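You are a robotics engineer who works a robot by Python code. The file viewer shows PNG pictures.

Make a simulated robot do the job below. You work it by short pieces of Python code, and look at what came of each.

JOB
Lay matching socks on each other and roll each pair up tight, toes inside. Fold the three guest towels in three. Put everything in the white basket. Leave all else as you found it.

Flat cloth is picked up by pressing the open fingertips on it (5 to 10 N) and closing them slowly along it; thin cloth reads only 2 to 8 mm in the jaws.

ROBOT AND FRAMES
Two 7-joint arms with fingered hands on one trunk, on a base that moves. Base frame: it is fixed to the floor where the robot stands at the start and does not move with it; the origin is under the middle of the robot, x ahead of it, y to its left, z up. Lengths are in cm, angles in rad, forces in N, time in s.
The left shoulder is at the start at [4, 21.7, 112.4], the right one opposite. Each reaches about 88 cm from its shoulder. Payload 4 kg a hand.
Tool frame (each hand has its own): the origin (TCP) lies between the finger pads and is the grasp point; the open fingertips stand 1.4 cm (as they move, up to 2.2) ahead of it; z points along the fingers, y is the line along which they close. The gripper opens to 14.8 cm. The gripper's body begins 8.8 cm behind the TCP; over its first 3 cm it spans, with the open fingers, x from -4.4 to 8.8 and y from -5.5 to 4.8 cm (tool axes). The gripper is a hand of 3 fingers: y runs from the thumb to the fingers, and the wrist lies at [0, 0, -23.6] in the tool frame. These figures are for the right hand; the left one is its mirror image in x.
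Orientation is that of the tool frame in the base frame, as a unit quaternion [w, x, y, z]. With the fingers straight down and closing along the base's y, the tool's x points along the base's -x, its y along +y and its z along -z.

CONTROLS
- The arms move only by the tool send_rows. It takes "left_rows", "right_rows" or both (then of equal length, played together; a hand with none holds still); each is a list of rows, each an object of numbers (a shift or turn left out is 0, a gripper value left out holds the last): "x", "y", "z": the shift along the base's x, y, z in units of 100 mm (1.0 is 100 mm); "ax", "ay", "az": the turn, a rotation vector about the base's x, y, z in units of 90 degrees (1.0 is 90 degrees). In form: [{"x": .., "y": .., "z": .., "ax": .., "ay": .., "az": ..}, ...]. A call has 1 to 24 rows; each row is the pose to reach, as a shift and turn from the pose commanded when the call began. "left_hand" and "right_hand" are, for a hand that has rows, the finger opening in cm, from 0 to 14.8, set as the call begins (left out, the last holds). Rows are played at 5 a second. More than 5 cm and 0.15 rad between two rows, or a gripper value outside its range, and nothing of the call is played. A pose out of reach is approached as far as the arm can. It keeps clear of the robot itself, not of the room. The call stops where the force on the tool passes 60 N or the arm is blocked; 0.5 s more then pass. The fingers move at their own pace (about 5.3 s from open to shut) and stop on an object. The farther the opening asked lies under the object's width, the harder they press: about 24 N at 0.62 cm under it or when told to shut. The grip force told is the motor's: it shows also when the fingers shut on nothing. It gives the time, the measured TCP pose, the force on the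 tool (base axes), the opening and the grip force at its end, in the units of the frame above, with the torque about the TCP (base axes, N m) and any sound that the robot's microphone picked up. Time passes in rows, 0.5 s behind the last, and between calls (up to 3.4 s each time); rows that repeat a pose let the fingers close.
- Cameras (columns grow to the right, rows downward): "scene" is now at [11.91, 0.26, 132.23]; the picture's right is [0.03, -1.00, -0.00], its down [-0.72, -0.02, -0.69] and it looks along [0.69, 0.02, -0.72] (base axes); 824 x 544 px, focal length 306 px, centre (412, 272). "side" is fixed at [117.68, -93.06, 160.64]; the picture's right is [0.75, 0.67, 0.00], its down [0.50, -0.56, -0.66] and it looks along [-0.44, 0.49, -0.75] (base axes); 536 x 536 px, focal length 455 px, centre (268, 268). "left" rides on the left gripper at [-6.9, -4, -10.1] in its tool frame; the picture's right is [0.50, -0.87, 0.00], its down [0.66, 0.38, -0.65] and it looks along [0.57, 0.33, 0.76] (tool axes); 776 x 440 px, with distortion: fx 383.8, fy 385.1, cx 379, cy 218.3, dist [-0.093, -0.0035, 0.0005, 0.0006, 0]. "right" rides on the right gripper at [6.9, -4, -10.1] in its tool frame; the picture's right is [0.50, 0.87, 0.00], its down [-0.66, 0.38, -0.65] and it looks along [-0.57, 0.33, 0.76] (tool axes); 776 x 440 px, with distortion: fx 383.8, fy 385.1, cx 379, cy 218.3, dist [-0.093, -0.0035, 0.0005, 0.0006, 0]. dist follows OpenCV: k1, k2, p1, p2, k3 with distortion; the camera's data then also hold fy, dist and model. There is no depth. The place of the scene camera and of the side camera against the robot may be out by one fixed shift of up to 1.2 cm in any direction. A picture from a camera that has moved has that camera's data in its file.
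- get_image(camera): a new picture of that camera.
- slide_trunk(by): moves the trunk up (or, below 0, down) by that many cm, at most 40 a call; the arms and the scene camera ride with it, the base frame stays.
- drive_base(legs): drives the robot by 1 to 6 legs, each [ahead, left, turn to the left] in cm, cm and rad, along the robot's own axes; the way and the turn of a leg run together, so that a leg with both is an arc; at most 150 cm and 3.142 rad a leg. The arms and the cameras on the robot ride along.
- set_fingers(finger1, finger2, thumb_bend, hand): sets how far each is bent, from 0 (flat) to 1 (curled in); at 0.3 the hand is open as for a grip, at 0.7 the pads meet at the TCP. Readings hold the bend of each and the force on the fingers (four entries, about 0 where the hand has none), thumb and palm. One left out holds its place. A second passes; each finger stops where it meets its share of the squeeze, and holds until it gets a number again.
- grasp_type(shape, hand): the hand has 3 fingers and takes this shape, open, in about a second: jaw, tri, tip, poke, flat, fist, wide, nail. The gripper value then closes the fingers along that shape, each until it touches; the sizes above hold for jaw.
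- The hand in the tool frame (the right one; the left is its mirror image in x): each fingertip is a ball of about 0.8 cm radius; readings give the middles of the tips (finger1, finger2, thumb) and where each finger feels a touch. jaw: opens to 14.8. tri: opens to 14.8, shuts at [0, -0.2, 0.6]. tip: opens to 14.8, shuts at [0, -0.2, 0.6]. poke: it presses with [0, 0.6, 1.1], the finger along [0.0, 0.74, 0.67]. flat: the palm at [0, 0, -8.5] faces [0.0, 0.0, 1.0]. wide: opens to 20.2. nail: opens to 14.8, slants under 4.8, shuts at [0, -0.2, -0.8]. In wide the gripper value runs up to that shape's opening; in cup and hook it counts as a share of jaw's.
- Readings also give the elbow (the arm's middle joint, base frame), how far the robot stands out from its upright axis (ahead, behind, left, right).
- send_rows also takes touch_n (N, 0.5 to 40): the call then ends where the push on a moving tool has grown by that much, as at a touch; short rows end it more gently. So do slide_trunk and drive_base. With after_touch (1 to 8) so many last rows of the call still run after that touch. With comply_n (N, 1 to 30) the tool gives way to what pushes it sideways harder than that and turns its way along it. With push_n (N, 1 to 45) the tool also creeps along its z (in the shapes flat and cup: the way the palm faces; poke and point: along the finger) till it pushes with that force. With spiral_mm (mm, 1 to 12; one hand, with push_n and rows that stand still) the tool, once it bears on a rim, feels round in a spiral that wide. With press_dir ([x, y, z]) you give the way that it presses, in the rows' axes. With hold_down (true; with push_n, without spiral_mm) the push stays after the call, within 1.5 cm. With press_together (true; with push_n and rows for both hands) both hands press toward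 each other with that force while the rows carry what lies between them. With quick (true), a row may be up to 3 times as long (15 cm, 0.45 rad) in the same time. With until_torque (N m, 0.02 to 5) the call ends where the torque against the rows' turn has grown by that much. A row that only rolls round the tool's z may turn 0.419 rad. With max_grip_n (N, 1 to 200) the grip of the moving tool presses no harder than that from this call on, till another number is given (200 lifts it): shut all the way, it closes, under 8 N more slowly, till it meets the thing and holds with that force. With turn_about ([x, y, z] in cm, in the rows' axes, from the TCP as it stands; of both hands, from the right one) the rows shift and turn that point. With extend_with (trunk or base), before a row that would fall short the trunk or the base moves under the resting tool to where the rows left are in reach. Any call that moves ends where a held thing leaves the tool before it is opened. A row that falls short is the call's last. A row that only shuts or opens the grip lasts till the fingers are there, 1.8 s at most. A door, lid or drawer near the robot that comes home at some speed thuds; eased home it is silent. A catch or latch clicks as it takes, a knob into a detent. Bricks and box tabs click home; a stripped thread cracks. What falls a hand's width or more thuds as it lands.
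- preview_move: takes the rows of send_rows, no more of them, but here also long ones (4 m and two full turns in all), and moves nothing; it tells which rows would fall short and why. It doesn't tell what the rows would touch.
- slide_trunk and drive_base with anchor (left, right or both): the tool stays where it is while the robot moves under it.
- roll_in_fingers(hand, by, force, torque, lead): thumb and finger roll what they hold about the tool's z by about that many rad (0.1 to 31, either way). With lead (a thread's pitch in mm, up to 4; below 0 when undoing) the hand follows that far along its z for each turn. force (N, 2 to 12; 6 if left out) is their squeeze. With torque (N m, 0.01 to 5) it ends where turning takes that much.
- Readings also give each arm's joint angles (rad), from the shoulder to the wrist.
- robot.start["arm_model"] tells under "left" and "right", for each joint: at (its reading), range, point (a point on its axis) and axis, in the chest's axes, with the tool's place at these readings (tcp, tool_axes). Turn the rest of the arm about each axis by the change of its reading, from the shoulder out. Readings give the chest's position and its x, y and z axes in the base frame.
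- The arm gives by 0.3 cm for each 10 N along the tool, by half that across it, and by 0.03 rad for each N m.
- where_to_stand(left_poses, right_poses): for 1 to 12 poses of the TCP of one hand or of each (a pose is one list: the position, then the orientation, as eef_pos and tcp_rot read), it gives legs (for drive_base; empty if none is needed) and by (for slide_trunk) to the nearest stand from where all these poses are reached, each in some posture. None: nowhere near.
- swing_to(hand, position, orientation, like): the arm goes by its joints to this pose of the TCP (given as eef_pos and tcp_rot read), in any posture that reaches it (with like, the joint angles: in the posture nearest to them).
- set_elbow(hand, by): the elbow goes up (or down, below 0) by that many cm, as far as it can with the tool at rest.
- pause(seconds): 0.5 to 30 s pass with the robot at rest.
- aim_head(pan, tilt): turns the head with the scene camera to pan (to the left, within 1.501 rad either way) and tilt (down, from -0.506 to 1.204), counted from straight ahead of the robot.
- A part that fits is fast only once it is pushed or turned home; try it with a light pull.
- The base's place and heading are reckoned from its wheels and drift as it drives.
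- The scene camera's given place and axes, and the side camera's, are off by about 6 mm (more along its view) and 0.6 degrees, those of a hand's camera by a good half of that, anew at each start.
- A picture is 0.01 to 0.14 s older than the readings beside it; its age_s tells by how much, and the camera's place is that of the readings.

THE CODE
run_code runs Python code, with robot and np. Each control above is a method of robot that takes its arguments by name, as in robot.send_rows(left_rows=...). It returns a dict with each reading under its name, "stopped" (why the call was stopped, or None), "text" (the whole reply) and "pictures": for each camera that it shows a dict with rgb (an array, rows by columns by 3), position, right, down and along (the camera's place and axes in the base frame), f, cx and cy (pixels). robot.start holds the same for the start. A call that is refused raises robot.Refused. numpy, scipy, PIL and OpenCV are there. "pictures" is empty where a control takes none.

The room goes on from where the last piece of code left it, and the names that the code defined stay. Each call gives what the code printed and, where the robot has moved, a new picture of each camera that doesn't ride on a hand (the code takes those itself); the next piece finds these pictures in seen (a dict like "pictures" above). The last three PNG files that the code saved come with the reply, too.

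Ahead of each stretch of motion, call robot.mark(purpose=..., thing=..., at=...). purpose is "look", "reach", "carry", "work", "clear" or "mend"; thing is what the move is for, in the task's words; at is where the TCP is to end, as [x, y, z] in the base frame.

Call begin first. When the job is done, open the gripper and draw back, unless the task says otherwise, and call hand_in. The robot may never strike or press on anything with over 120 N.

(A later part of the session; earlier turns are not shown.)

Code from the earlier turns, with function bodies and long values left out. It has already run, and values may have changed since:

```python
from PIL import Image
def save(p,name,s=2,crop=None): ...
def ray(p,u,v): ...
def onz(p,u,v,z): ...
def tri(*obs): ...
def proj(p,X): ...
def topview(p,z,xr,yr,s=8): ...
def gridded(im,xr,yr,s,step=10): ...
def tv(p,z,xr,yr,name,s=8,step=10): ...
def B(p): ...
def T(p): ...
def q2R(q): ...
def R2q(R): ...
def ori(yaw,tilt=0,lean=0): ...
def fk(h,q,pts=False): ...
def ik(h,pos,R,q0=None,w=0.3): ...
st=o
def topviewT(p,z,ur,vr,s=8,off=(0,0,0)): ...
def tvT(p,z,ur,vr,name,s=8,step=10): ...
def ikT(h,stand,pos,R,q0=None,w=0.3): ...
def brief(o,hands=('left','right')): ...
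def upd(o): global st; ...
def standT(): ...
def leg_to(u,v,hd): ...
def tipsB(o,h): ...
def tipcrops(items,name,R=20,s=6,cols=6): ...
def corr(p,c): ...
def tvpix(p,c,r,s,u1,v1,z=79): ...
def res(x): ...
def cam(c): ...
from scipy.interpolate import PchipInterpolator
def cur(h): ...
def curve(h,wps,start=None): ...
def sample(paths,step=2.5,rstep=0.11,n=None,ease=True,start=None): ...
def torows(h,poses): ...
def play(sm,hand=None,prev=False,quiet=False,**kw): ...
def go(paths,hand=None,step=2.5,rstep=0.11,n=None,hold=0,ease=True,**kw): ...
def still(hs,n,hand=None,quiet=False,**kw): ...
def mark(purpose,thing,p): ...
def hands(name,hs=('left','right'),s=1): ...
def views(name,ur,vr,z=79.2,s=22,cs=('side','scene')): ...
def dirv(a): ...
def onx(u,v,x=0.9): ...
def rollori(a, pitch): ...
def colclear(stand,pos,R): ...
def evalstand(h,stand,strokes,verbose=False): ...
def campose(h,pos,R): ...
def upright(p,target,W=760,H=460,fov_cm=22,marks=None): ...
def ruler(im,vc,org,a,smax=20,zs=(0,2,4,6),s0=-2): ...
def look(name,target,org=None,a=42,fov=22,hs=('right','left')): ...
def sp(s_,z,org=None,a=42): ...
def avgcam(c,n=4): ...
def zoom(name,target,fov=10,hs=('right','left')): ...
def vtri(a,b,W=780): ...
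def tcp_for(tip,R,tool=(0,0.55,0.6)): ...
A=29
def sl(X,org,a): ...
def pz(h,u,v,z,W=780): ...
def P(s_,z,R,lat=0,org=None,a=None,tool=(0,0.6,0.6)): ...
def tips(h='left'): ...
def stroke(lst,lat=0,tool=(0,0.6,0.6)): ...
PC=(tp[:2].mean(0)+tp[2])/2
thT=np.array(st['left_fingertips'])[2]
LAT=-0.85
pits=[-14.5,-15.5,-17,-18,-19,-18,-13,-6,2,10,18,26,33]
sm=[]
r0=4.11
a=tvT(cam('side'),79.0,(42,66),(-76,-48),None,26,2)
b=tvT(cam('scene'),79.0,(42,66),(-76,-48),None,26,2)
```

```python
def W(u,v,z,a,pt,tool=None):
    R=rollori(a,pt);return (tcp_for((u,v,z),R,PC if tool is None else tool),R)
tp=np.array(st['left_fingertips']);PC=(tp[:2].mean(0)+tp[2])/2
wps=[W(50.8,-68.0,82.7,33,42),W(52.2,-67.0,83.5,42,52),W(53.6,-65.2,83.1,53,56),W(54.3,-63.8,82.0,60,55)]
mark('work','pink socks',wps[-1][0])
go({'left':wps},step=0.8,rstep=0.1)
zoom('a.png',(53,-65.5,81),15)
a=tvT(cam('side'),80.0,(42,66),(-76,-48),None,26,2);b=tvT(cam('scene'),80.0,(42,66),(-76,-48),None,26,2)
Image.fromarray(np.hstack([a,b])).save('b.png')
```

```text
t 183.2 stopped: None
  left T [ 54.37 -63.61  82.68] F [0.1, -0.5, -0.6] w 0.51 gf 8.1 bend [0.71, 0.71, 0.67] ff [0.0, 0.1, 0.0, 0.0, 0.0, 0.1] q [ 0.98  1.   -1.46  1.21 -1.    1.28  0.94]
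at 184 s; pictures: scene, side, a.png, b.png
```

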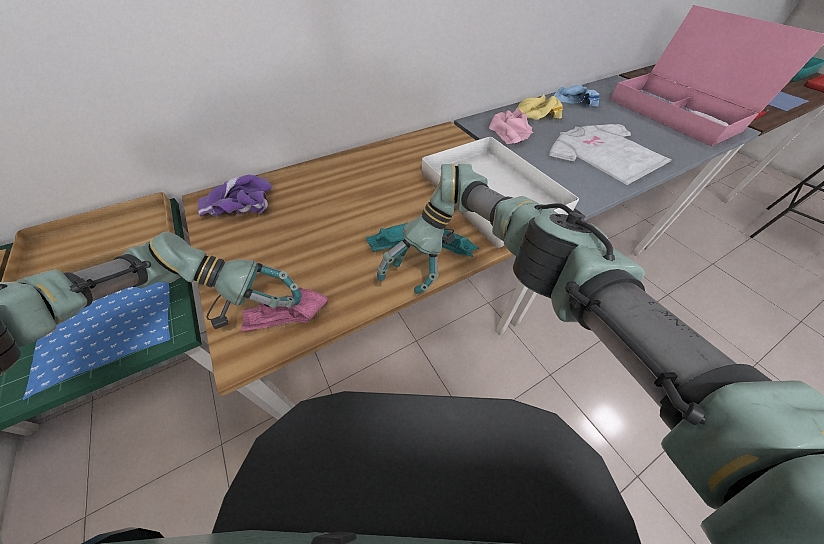

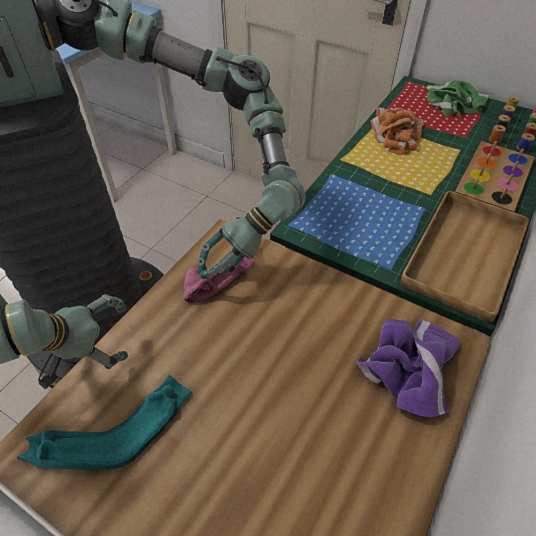

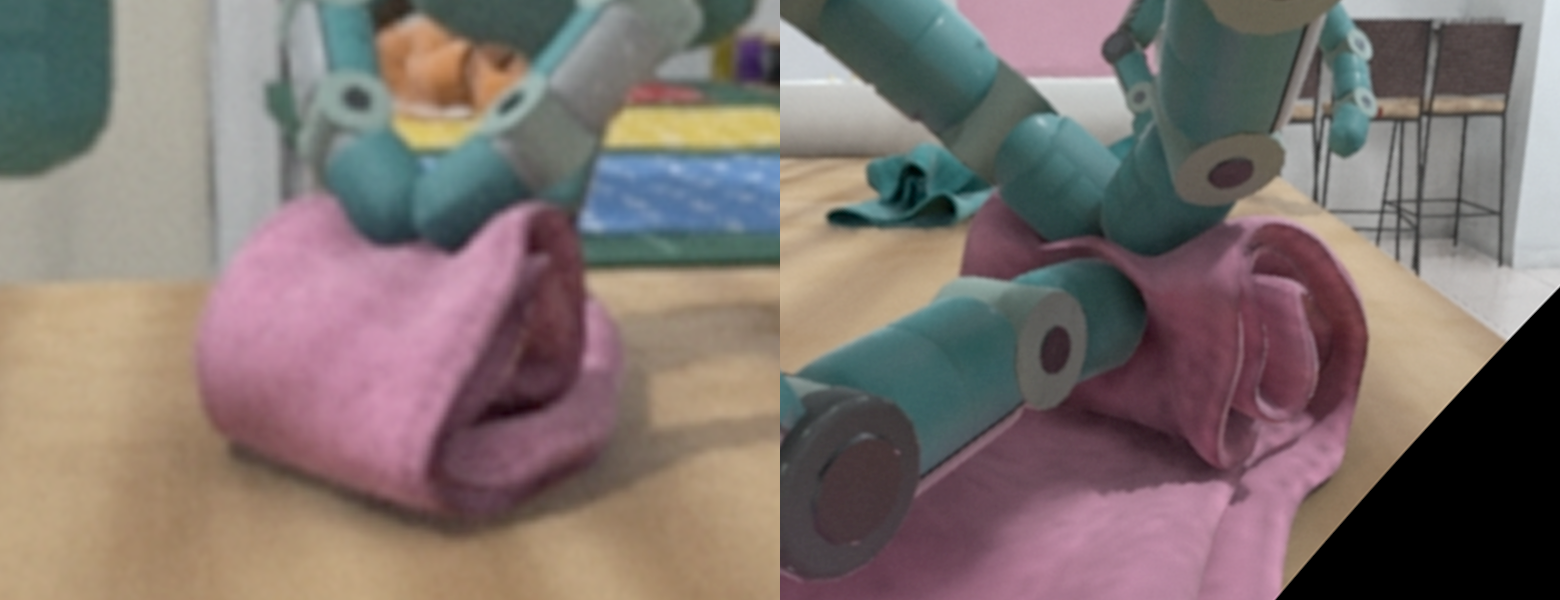

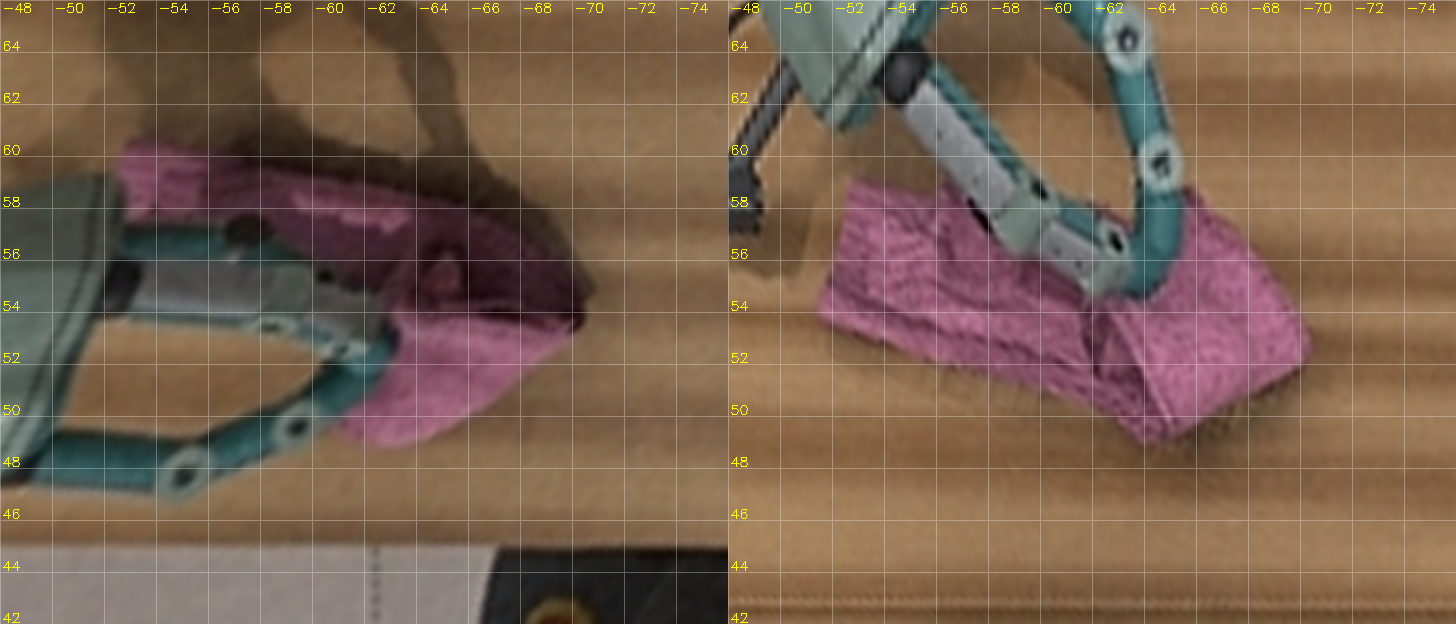

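```python
nt=np.array([54.3,-63.8,0]);A=60;d=dirv(A)
mark('work','pink socks',P(1,81.5,rollori(A,52),0,tool=PC))
go({'left':stroke([(1.0,81.55,52)],0,tool=PC)},step=0.45,ease=False,quiet=True)
upd(robot.set_fingers(hand='left',finger1=0.68,finger2=0.68,thumb_bend=0.61));print(tips())
def run(wps,**kw):
    # play on to the end even if letting go of the cloth ends the call early
    sm=sample({'left':wps},kw.pop('step',0.9),kw.pop('rstep',0.12))
    o=play(sm,quiet=True,**kw)
    if o['stopped'] and 'held thing' in o['stopped']:
        k=int(o['stopped'].split('row ')[1].split()[0]);rest=sm['left'][k-1:]
        if rest: o=play({'left':rest},quiet=True)
    brief(o,('left',))
run(stroke([(0.5,82.45,42),(0.6,82.2,22),(0.9,81.6,2),(1.0,80.9,-16)]))
print(tips())
zoom('a.png',(53.5,-64.5,81),15)
```

```text
[(0.2, 0.94, 82.4), (0.26, -0.97, 82.32), (2.18, 0.03, 80.03)]
t 189.9 stopped: None
  left T [ 55.04 -62.56  81.74] F [-0.5, -0.2, 0.9] w 1.73 gf 0.1 bend [0.68, 0.68, 0.61] ff [0.1, 0.0, 0.0, 0.0, 0.0, 0.0] q [ 1.51  0.7  -2.06  1.7  -2.29  1.54  2.27]
[(0.97, 0.91, 80.92), (1.08, -1.0, 80.94), (3.96, 0.02, 81.91)]
at 190 s; pictures: scene, side, a.png
```

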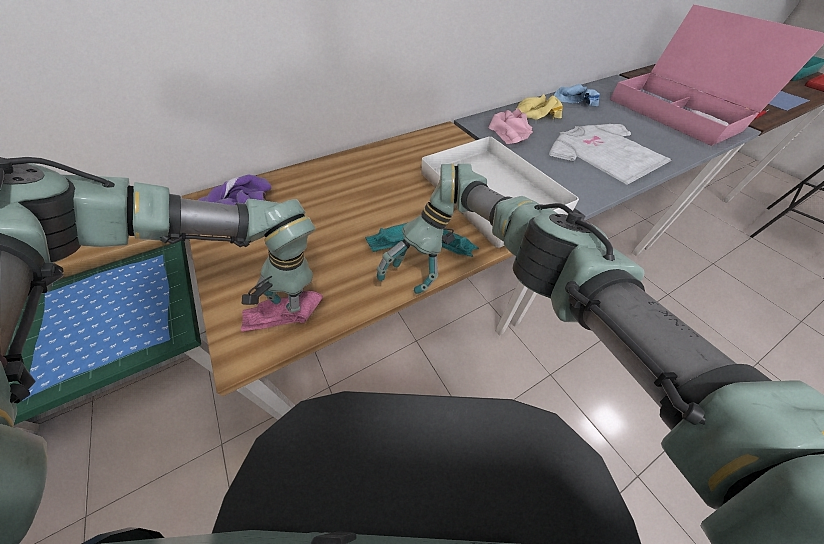

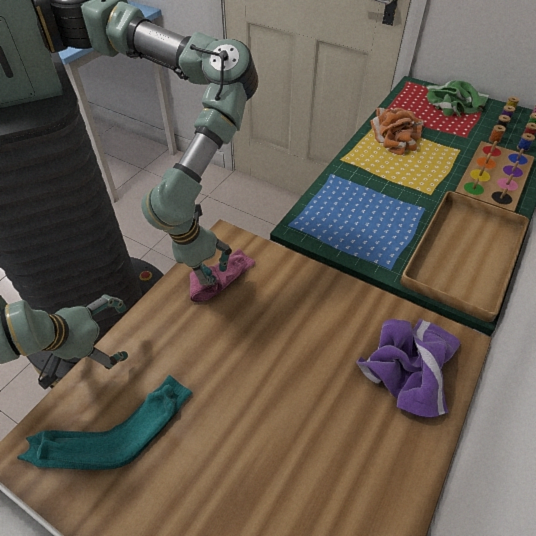

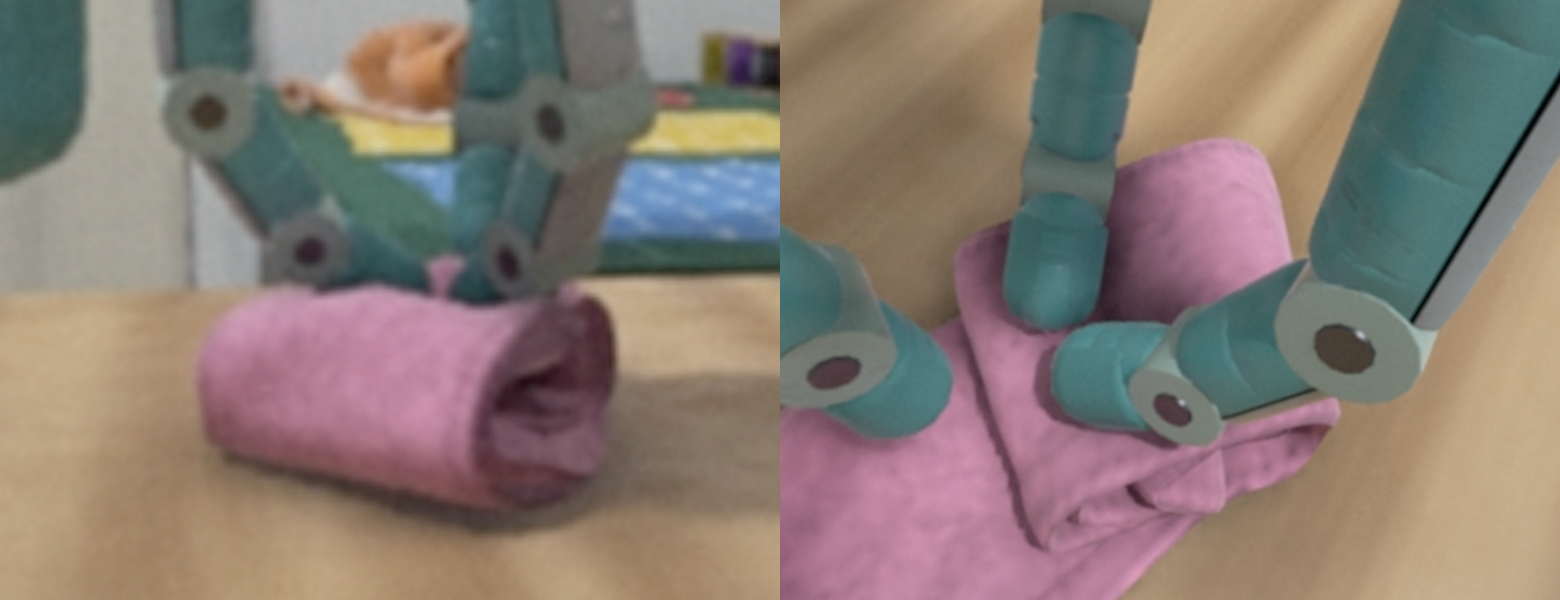

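```python
mark('reach','pink socks',P(-5.3,83,rollori(A,-15),0))
upd(robot.set_fingers(hand='left',thumb_bend=0.44))
go({'left':stroke([(0.6,83.0,-18),(-2,84.2,-18),(-5.5,83.2,-16)])},step=1.3);print(tips())
zoom('a.png',(53.5,-64.5,80.5),15)
a=tvT(cam('side'),80.0,(42,66),(-76,-48),None,26,2);b=tvT(cam('left'),80.0,(42,66),(-76,-48),None,26,2)
Image.fromarray(np.hstack([a,b])).save('b.png')
```

```text
t 193.8 stopped: None
  left T [ 51.75 -68.25  83.87] F [-0.5, 0.3, 0.5] w 4.76 gf 0.1 bend [0.68, 0.68, 0.45] ff [0.0, 0.0, 0.1, 0.0, 0.0, 0.1] q [ 1.55  0.56 -2.05  1.72 -2.26  1.62  2.36]
[(-5.59, 0.92, 83.04), (-5.48, -0.99, 83.07), (0.43, -0.03, 84.9)]
at 194 s; pictures: scene, side, a.png, b.png
```

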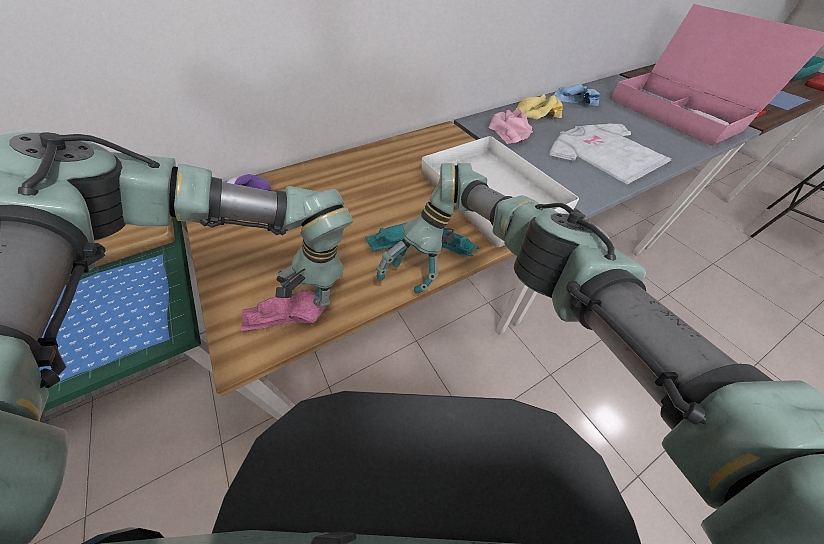

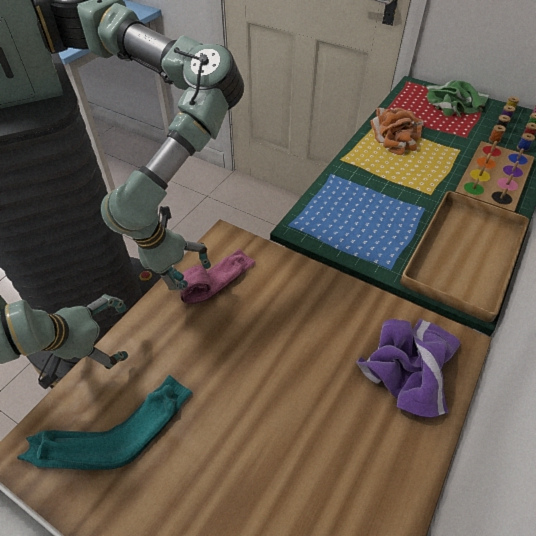

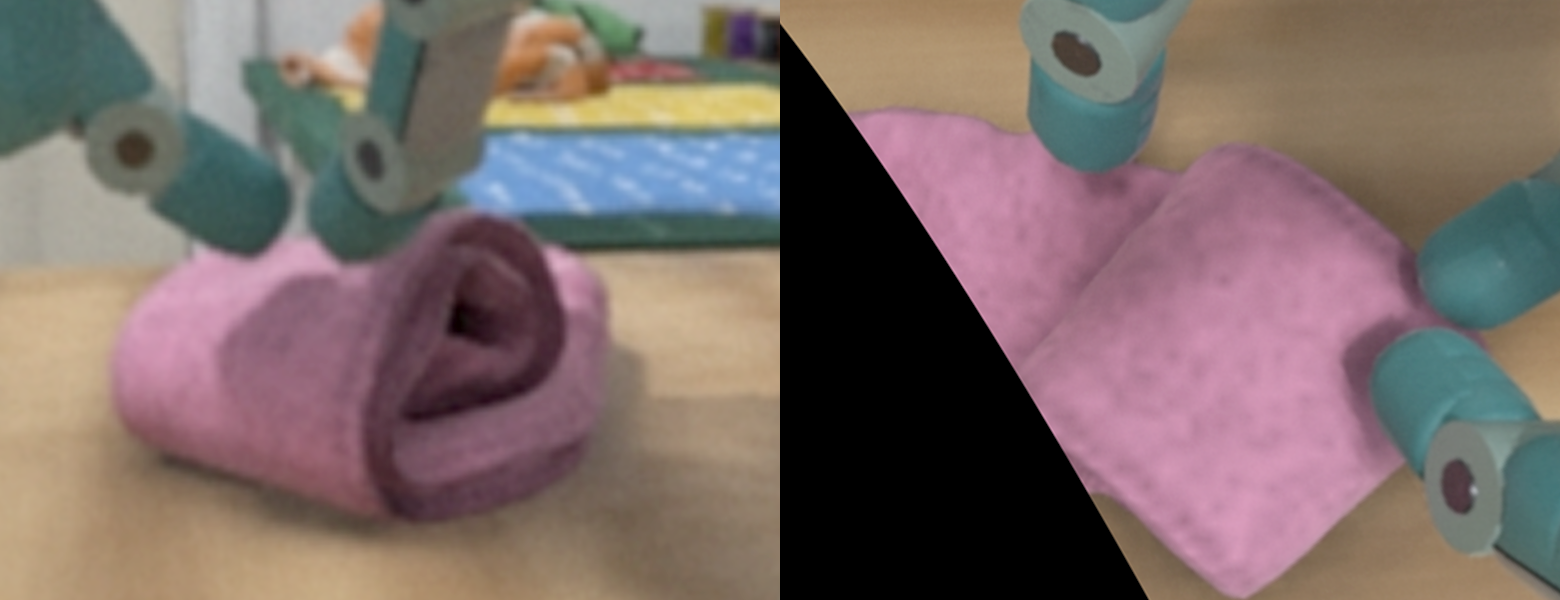

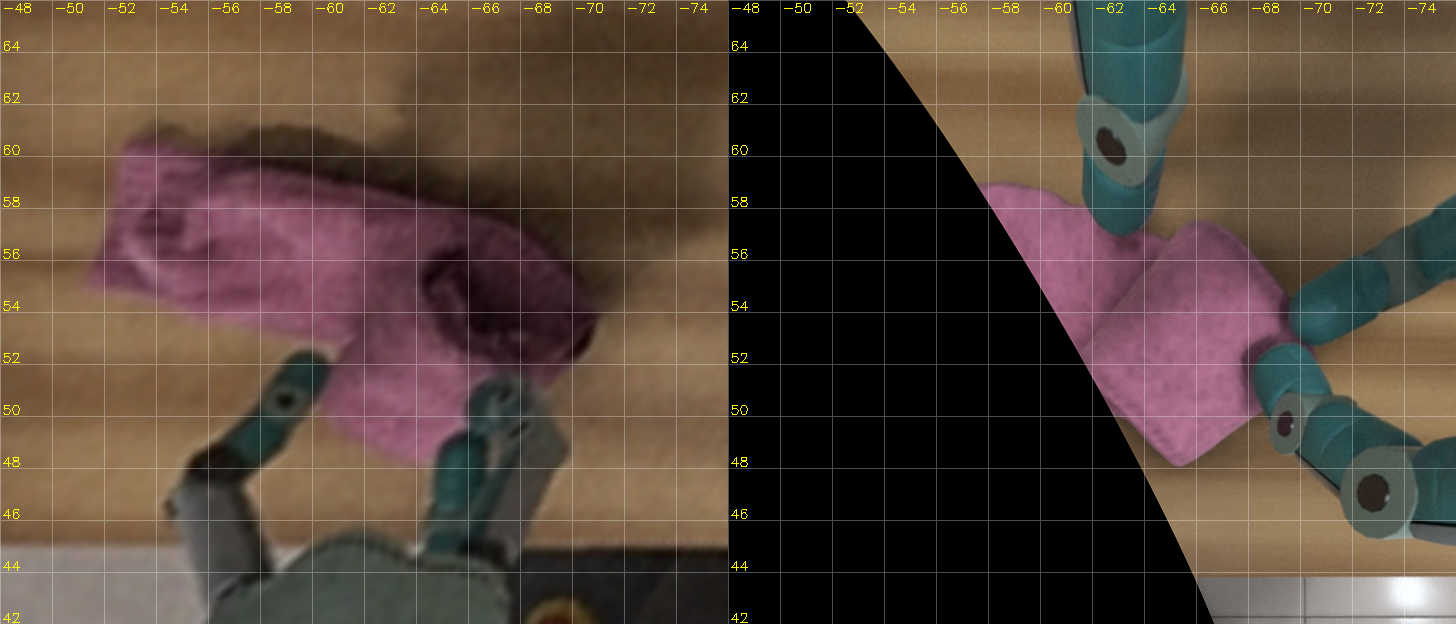

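```python
nt=np.array([52.4,-65.7,0]);A=48;d=dirv(A)
mark('reach','pink socks',P(-4,79,rollori(A,-35),0))
upd(robot.set_fingers(hand='left',thumb_bend=0.39))
go({'left':stroke([(-4.9,81.8,-27),(-4.8,79.6,-34),(-4.0,78.97,-35)])},step=0.9);print(tips())
zoom('a.png',(52.5,-65.5,80.5),15)
```

```text
t 197.5 stopped: None
  left T [ 49.79 -68.62  79.8 ] F [-0.5, -0.5, 0.6] w 5.92 gf 0.1 bend [0.68, 0.68, 0.4] ff [0.1, 0.0, 0.1, 0.0, 0.0, 0.0] q [ 1.5   0.28 -2.26  1.67 -2.44  1.77  2.4 ]
[(-4.09, 0.93, 78.87), (-4.0, -0.98, 78.92), (2.0, -0.06, 83.14)]
at 198 s; pictures: scene, side, a.png
```

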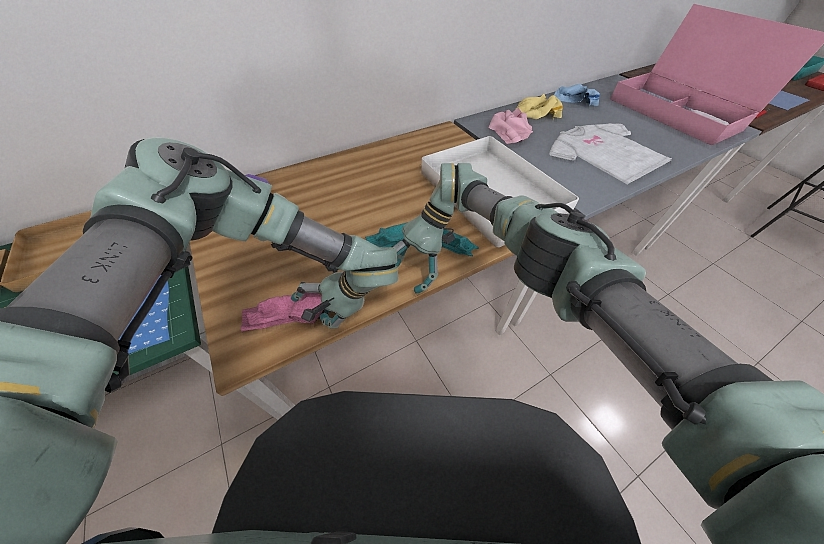

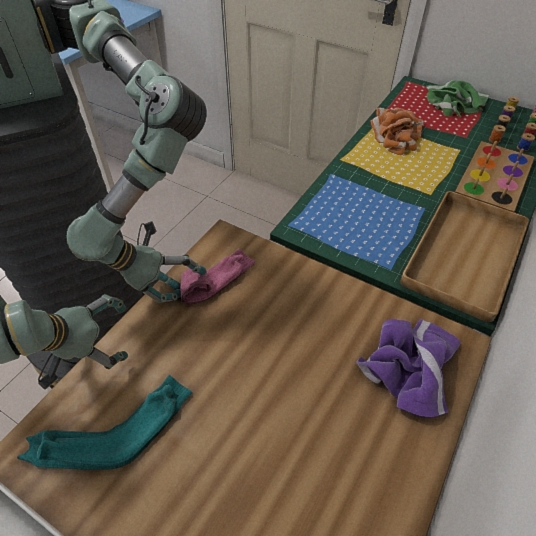

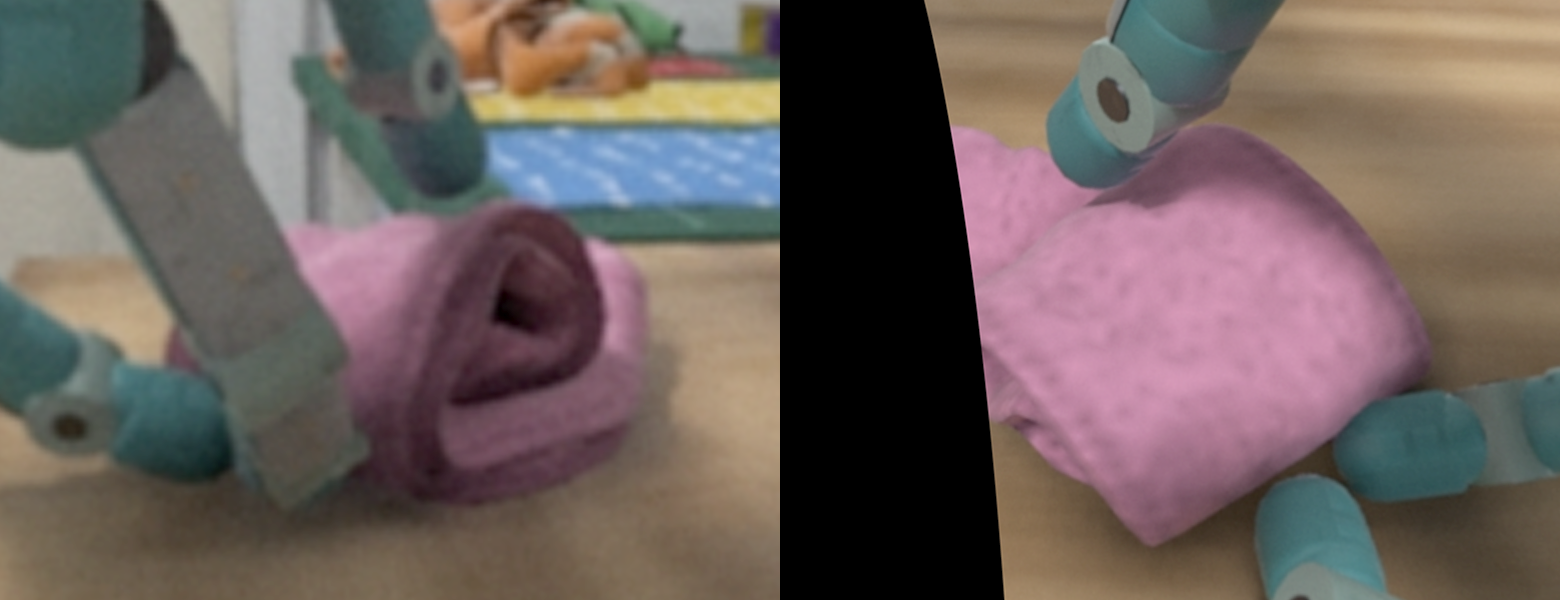

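```python
def rollstroke(keys,r0,rend,n):
    K=np.array(keys,float);f=PchipInterpolator(K[:,0],K[:,1:]);sm=[]
    for k in range(1,n+1):
        s_,lat,z,pt,a=f(k);r_=max(rend,r0-0.28*k);R=rollori(a,pt)
        sm.append((P(s_,z,R,lat,tool=(0,-r_,0.6)),R))
    return sm
r0=-st['left_fingertips'][2][1]
sm=rollstroke([(0,2,0,83.14,-35,48),(4,1.7,0,82.35,-30,48),(8,1.6,0,81.4,-25,48),(11,1.8,0,81.0,-17,49),(14,2.1,.1,81.0,-2,52),(17,2.7,.3,81.3,19,56),(20,3.9,.7,81.6,39,62),(24,5.4,1.2,81.4,55,68)],r0,1.8,24)
r=play({'left':sm},prev=True)
if 'every row' in r['text']:
    mark('work','pink socks',sm[-1][0])
    play({'left':sm},hand={'left':1.8},max_grip_n=9);print(tips())
    zoom('a.png',(54.3,-62.5,81),15)
    views('b.png',(42,66),(-76,-48),z=80,s=26)
```

```text
24 rows; every row is in reach
left fingertips at the last pose, as now bent (base frame): [[64.1, -50.9, 83.3], [66.0, -51.3, 83.3], [65.9, -46.9, 77.3]]
t 202.9 stopped: None
  left T [ 55.02 -61.32  83.2 ] F [0.9, -0.7, -0.7] w 1.29 gf 0.7 bend [0.7, 0.7, 0.63] ff [0.0, 0.1, 0.0, 0.0, 0.0, 0.0] q [ 0.91  1.11 -1.41  1.33 -0.93  1.12  1.05]
[(4.07, 1.43, 83.25), (4.57, 0.01, 83.21), (5.63, 1.17, 81.18)]
at 204 s; pictures: scene, side, a.png, b.png
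```

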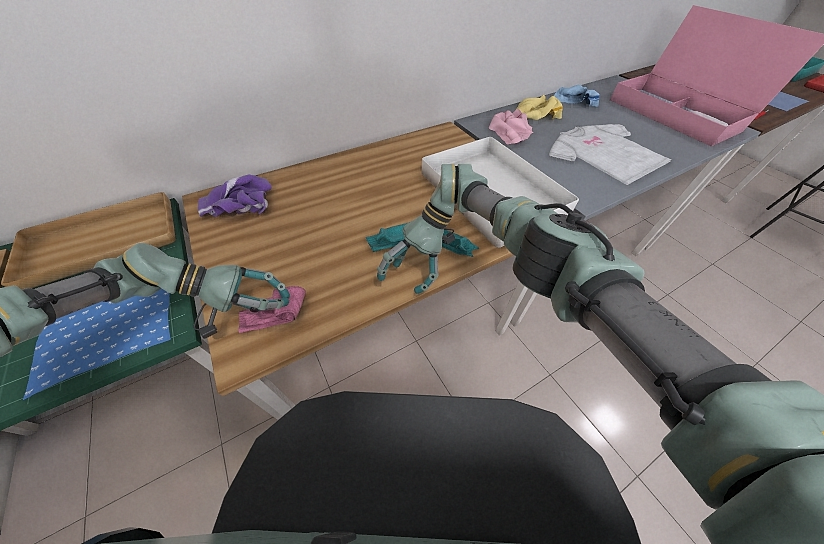

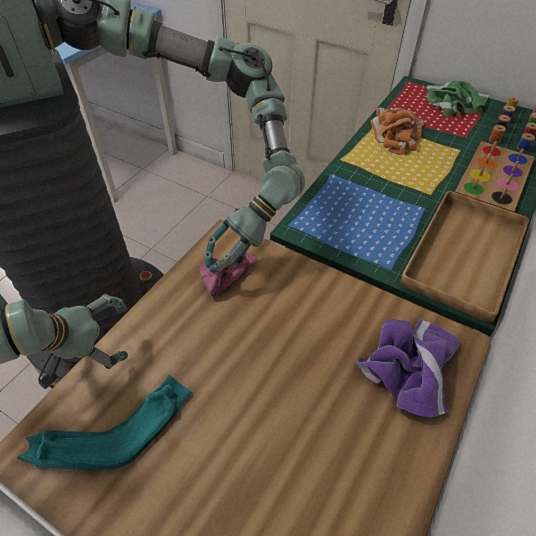

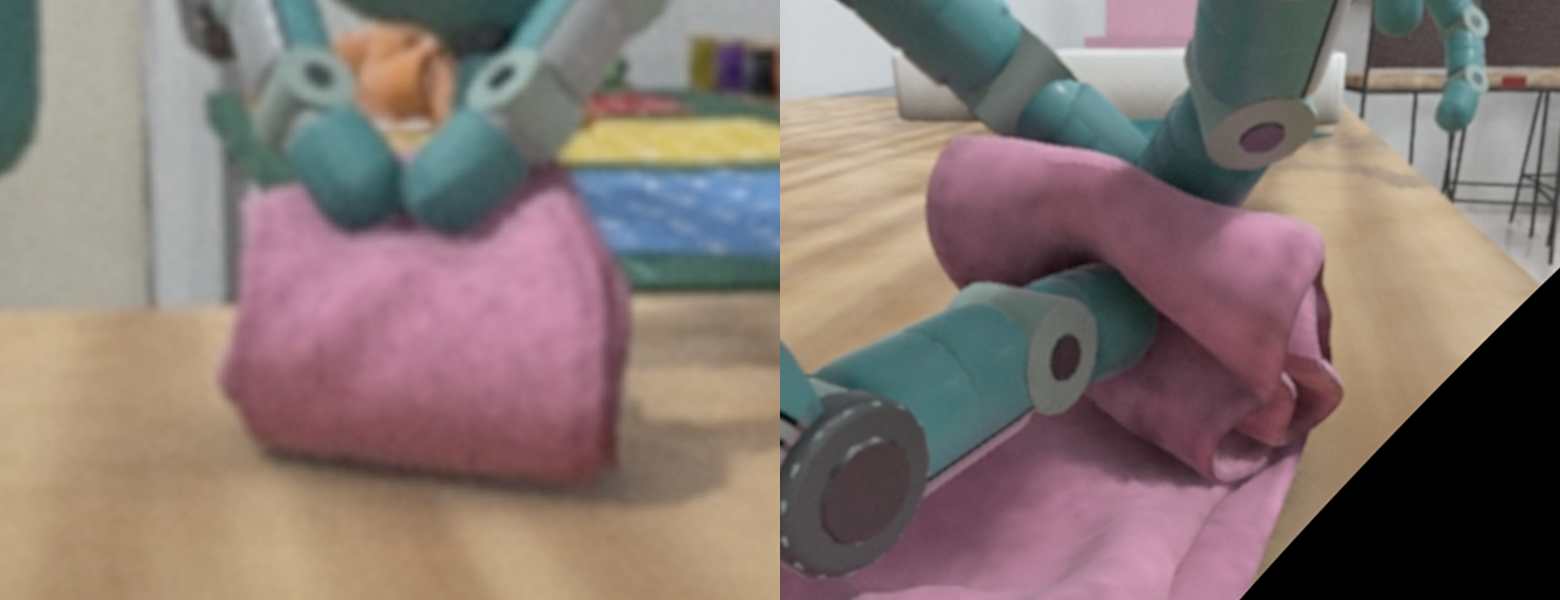

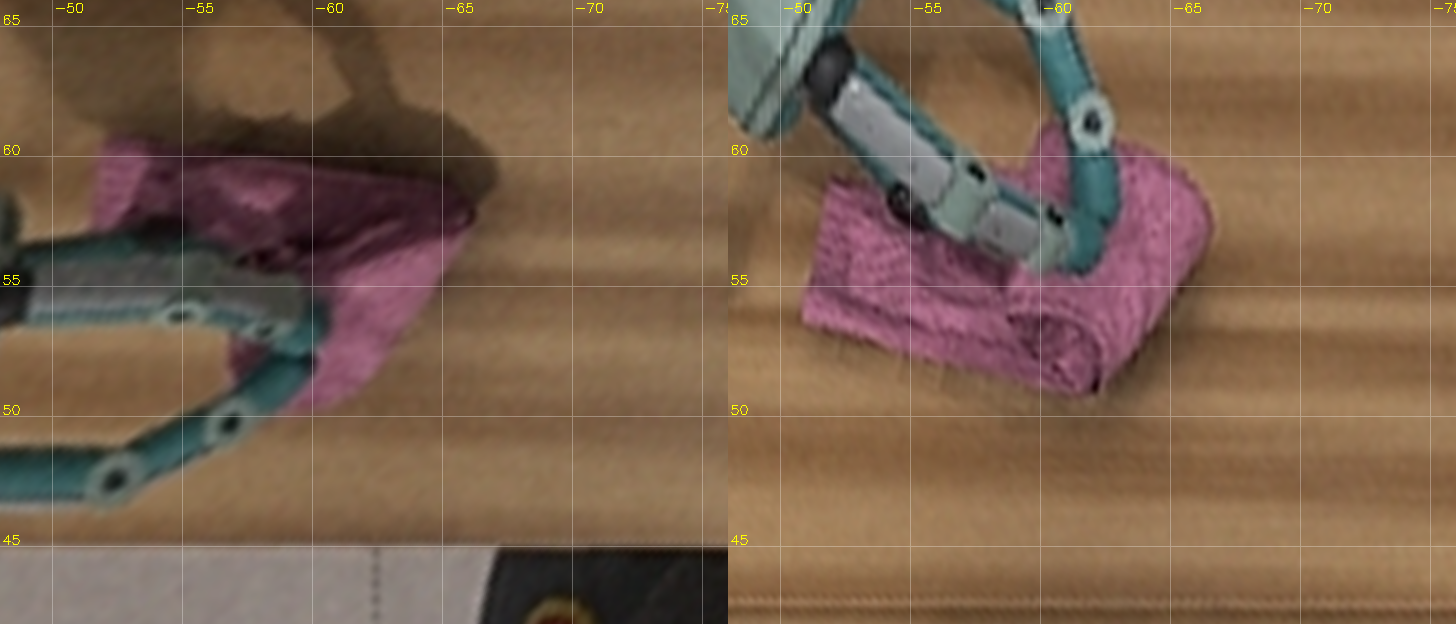

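```python
pd=T(tipsB(st,'left'))[:2].mean(0);nt=np.array([pd[0],pd[1],0]);A=72;d=dirv(A);print(pd)
mark('work','pink socks',P(3,82,rollori(A,5),0))
upd(robot.set_fingers(hand='left',finger1=0.68,finger2=0.68,thumb_bend=0.44));print(tips())
run(stroke([(0.3,83.45,44),(1.0,83.3,30),(2.0,82.8,17),(3.0,82.0,4)]),step=0.6,rstep=0.1)
print(tips())
zoom('a.png',(55,-60.5,81),15)
views('b.png',(42,66),(-76,-48),z=80,s=26)
```

```text
[ 54.75513256 -62.00893466  83.22931014]
[(-0.11, 1.02, 83.39), (-0.14, -0.92, 83.4), (2.7, -0.17, 79.19)]
t 209.5 stopped: None
  left T [ 55.91 -58.54  82.58] F [-0.5, -1.2, 0.0] w 4.73 gf 0.0 bend [0.68, 0.68, 0.45] ff [0.1, 0.0, 0.0, 0.0, 0.1, 0.0] q [ 1.41  1.01 -1.86  1.73 -2.06  1.3   2.22]
[(3.0, 0.97, 81.98), (3.06, -0.97, 82.06), (9.25, -0.0, 81.58)]
at 210 s; pictures: scene, side, a.png, b.png
```

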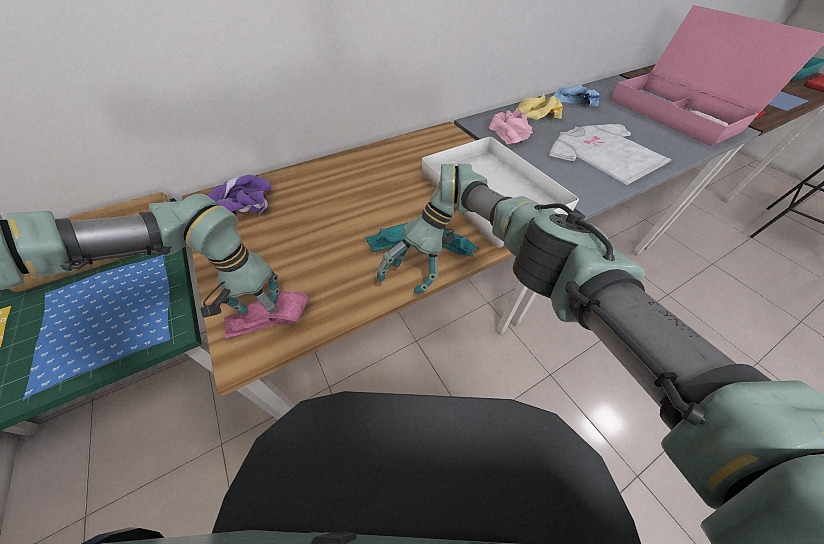

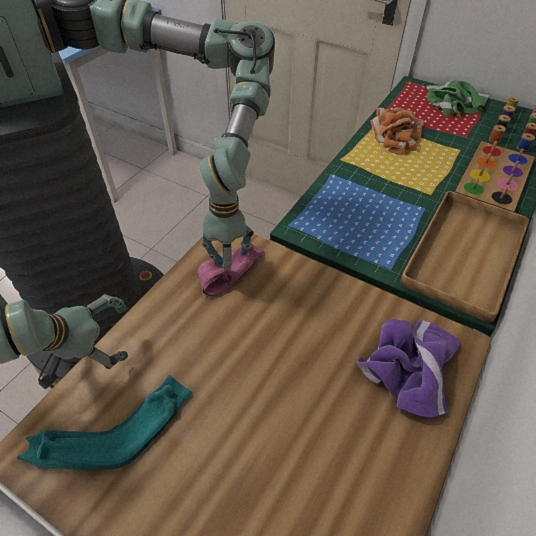

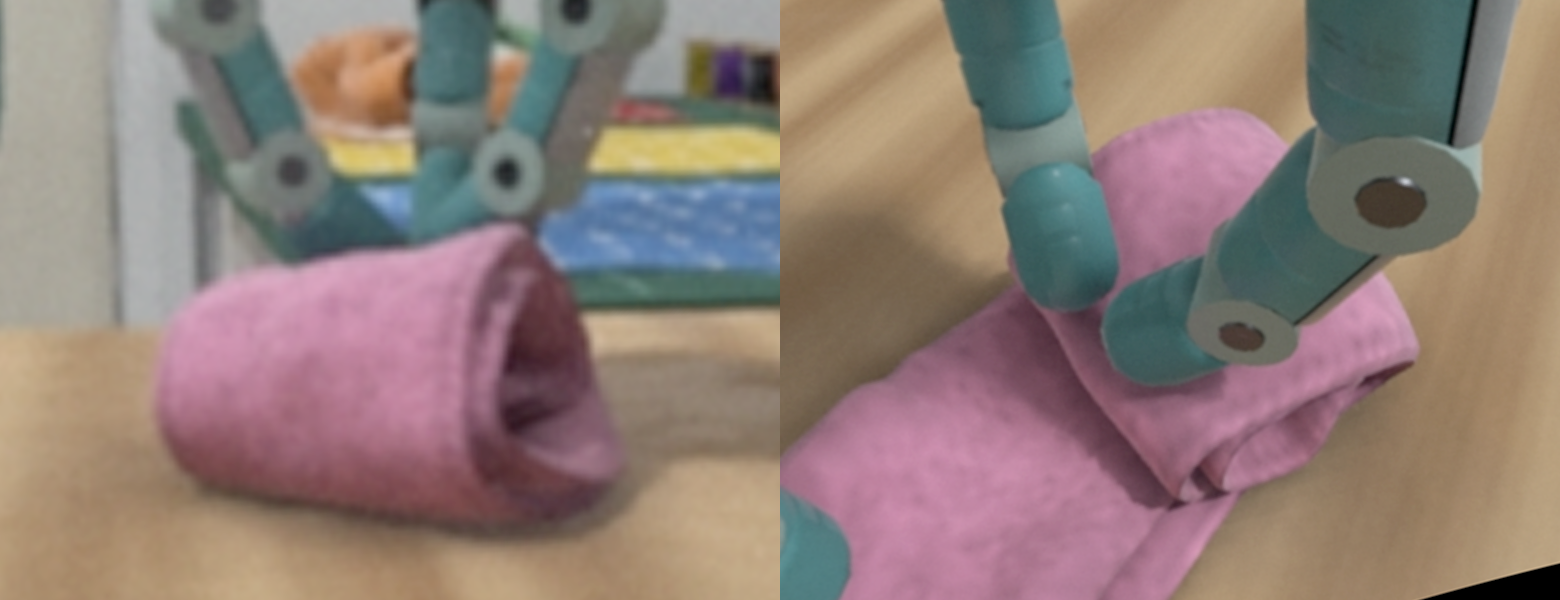

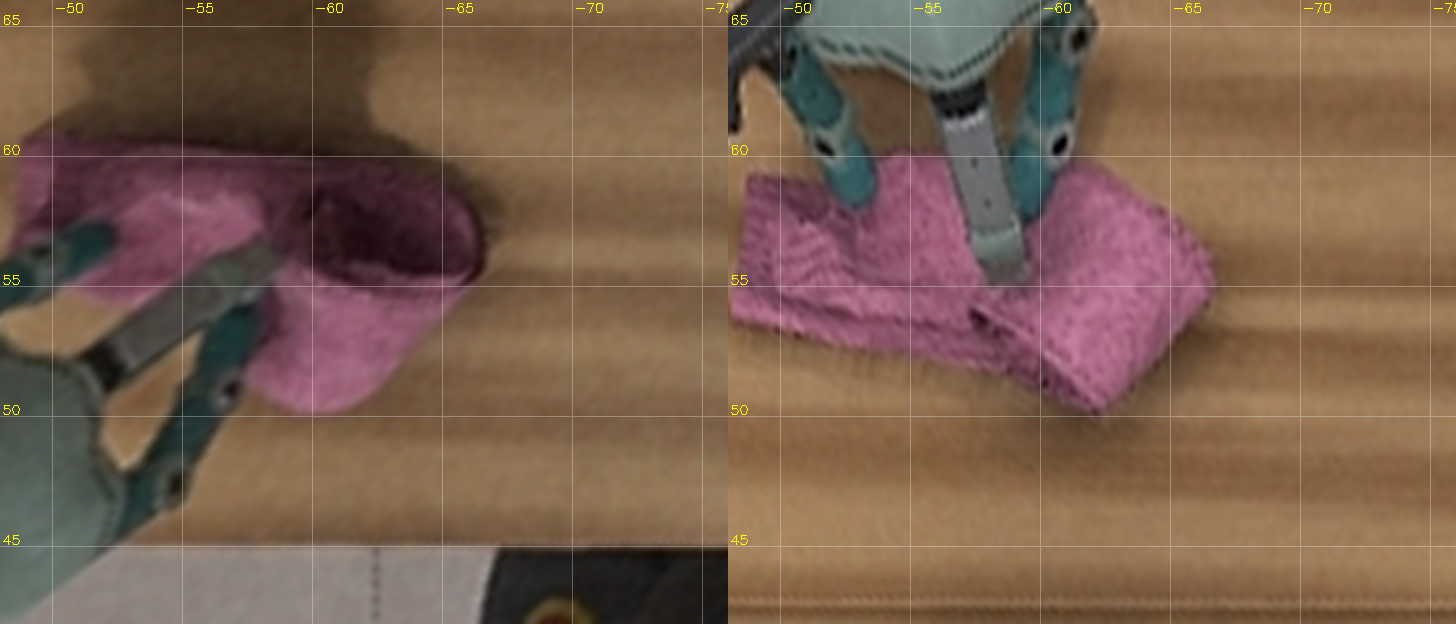

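```python
mark('reach','pink socks',P(-5.5,82.5,rollori(A,-40),0))
upd(robot.set_fingers(hand='left',thumb_bend=0.37))
A=66;d=dirv(A)
go({'left':stroke([(2.4,84.2,-5),(-1.5,85.2,-25),(-5.3,83.6,-40)])},step=1.4,rstep=0.12);print(tips())
zoom('a.png',(54.5,-62,80.5),15)
a=tvT(cam('side'),80.5,(42,66),(-74,-46),None,26,2);b=tvT(cam('left'),80.5,(42,66),(-74,-46),None,26,2)
Image.fromarray(np.hstack([a,b])).save('b.png')
```

```text
t 214.4 stopped: None
  left T [ 52.68 -66.71  84.41] F [-0.5, 0.3, 0.4] w 6.39 gf 0.0 bend [0.68, 0.68, 0.38] ff [0.1, 0.1, 0.0, 0.0, 0.0, 0.0] q [ 1.56  0.29 -2.24  1.5  -2.3   1.94  2.35]
[(-5.2, 0.99, 83.53), (-5.2, -0.95, 83.62), (0.76, 0.01, 88.56)]
at 214 s; pictures: scene, side, a.png, b.png
```

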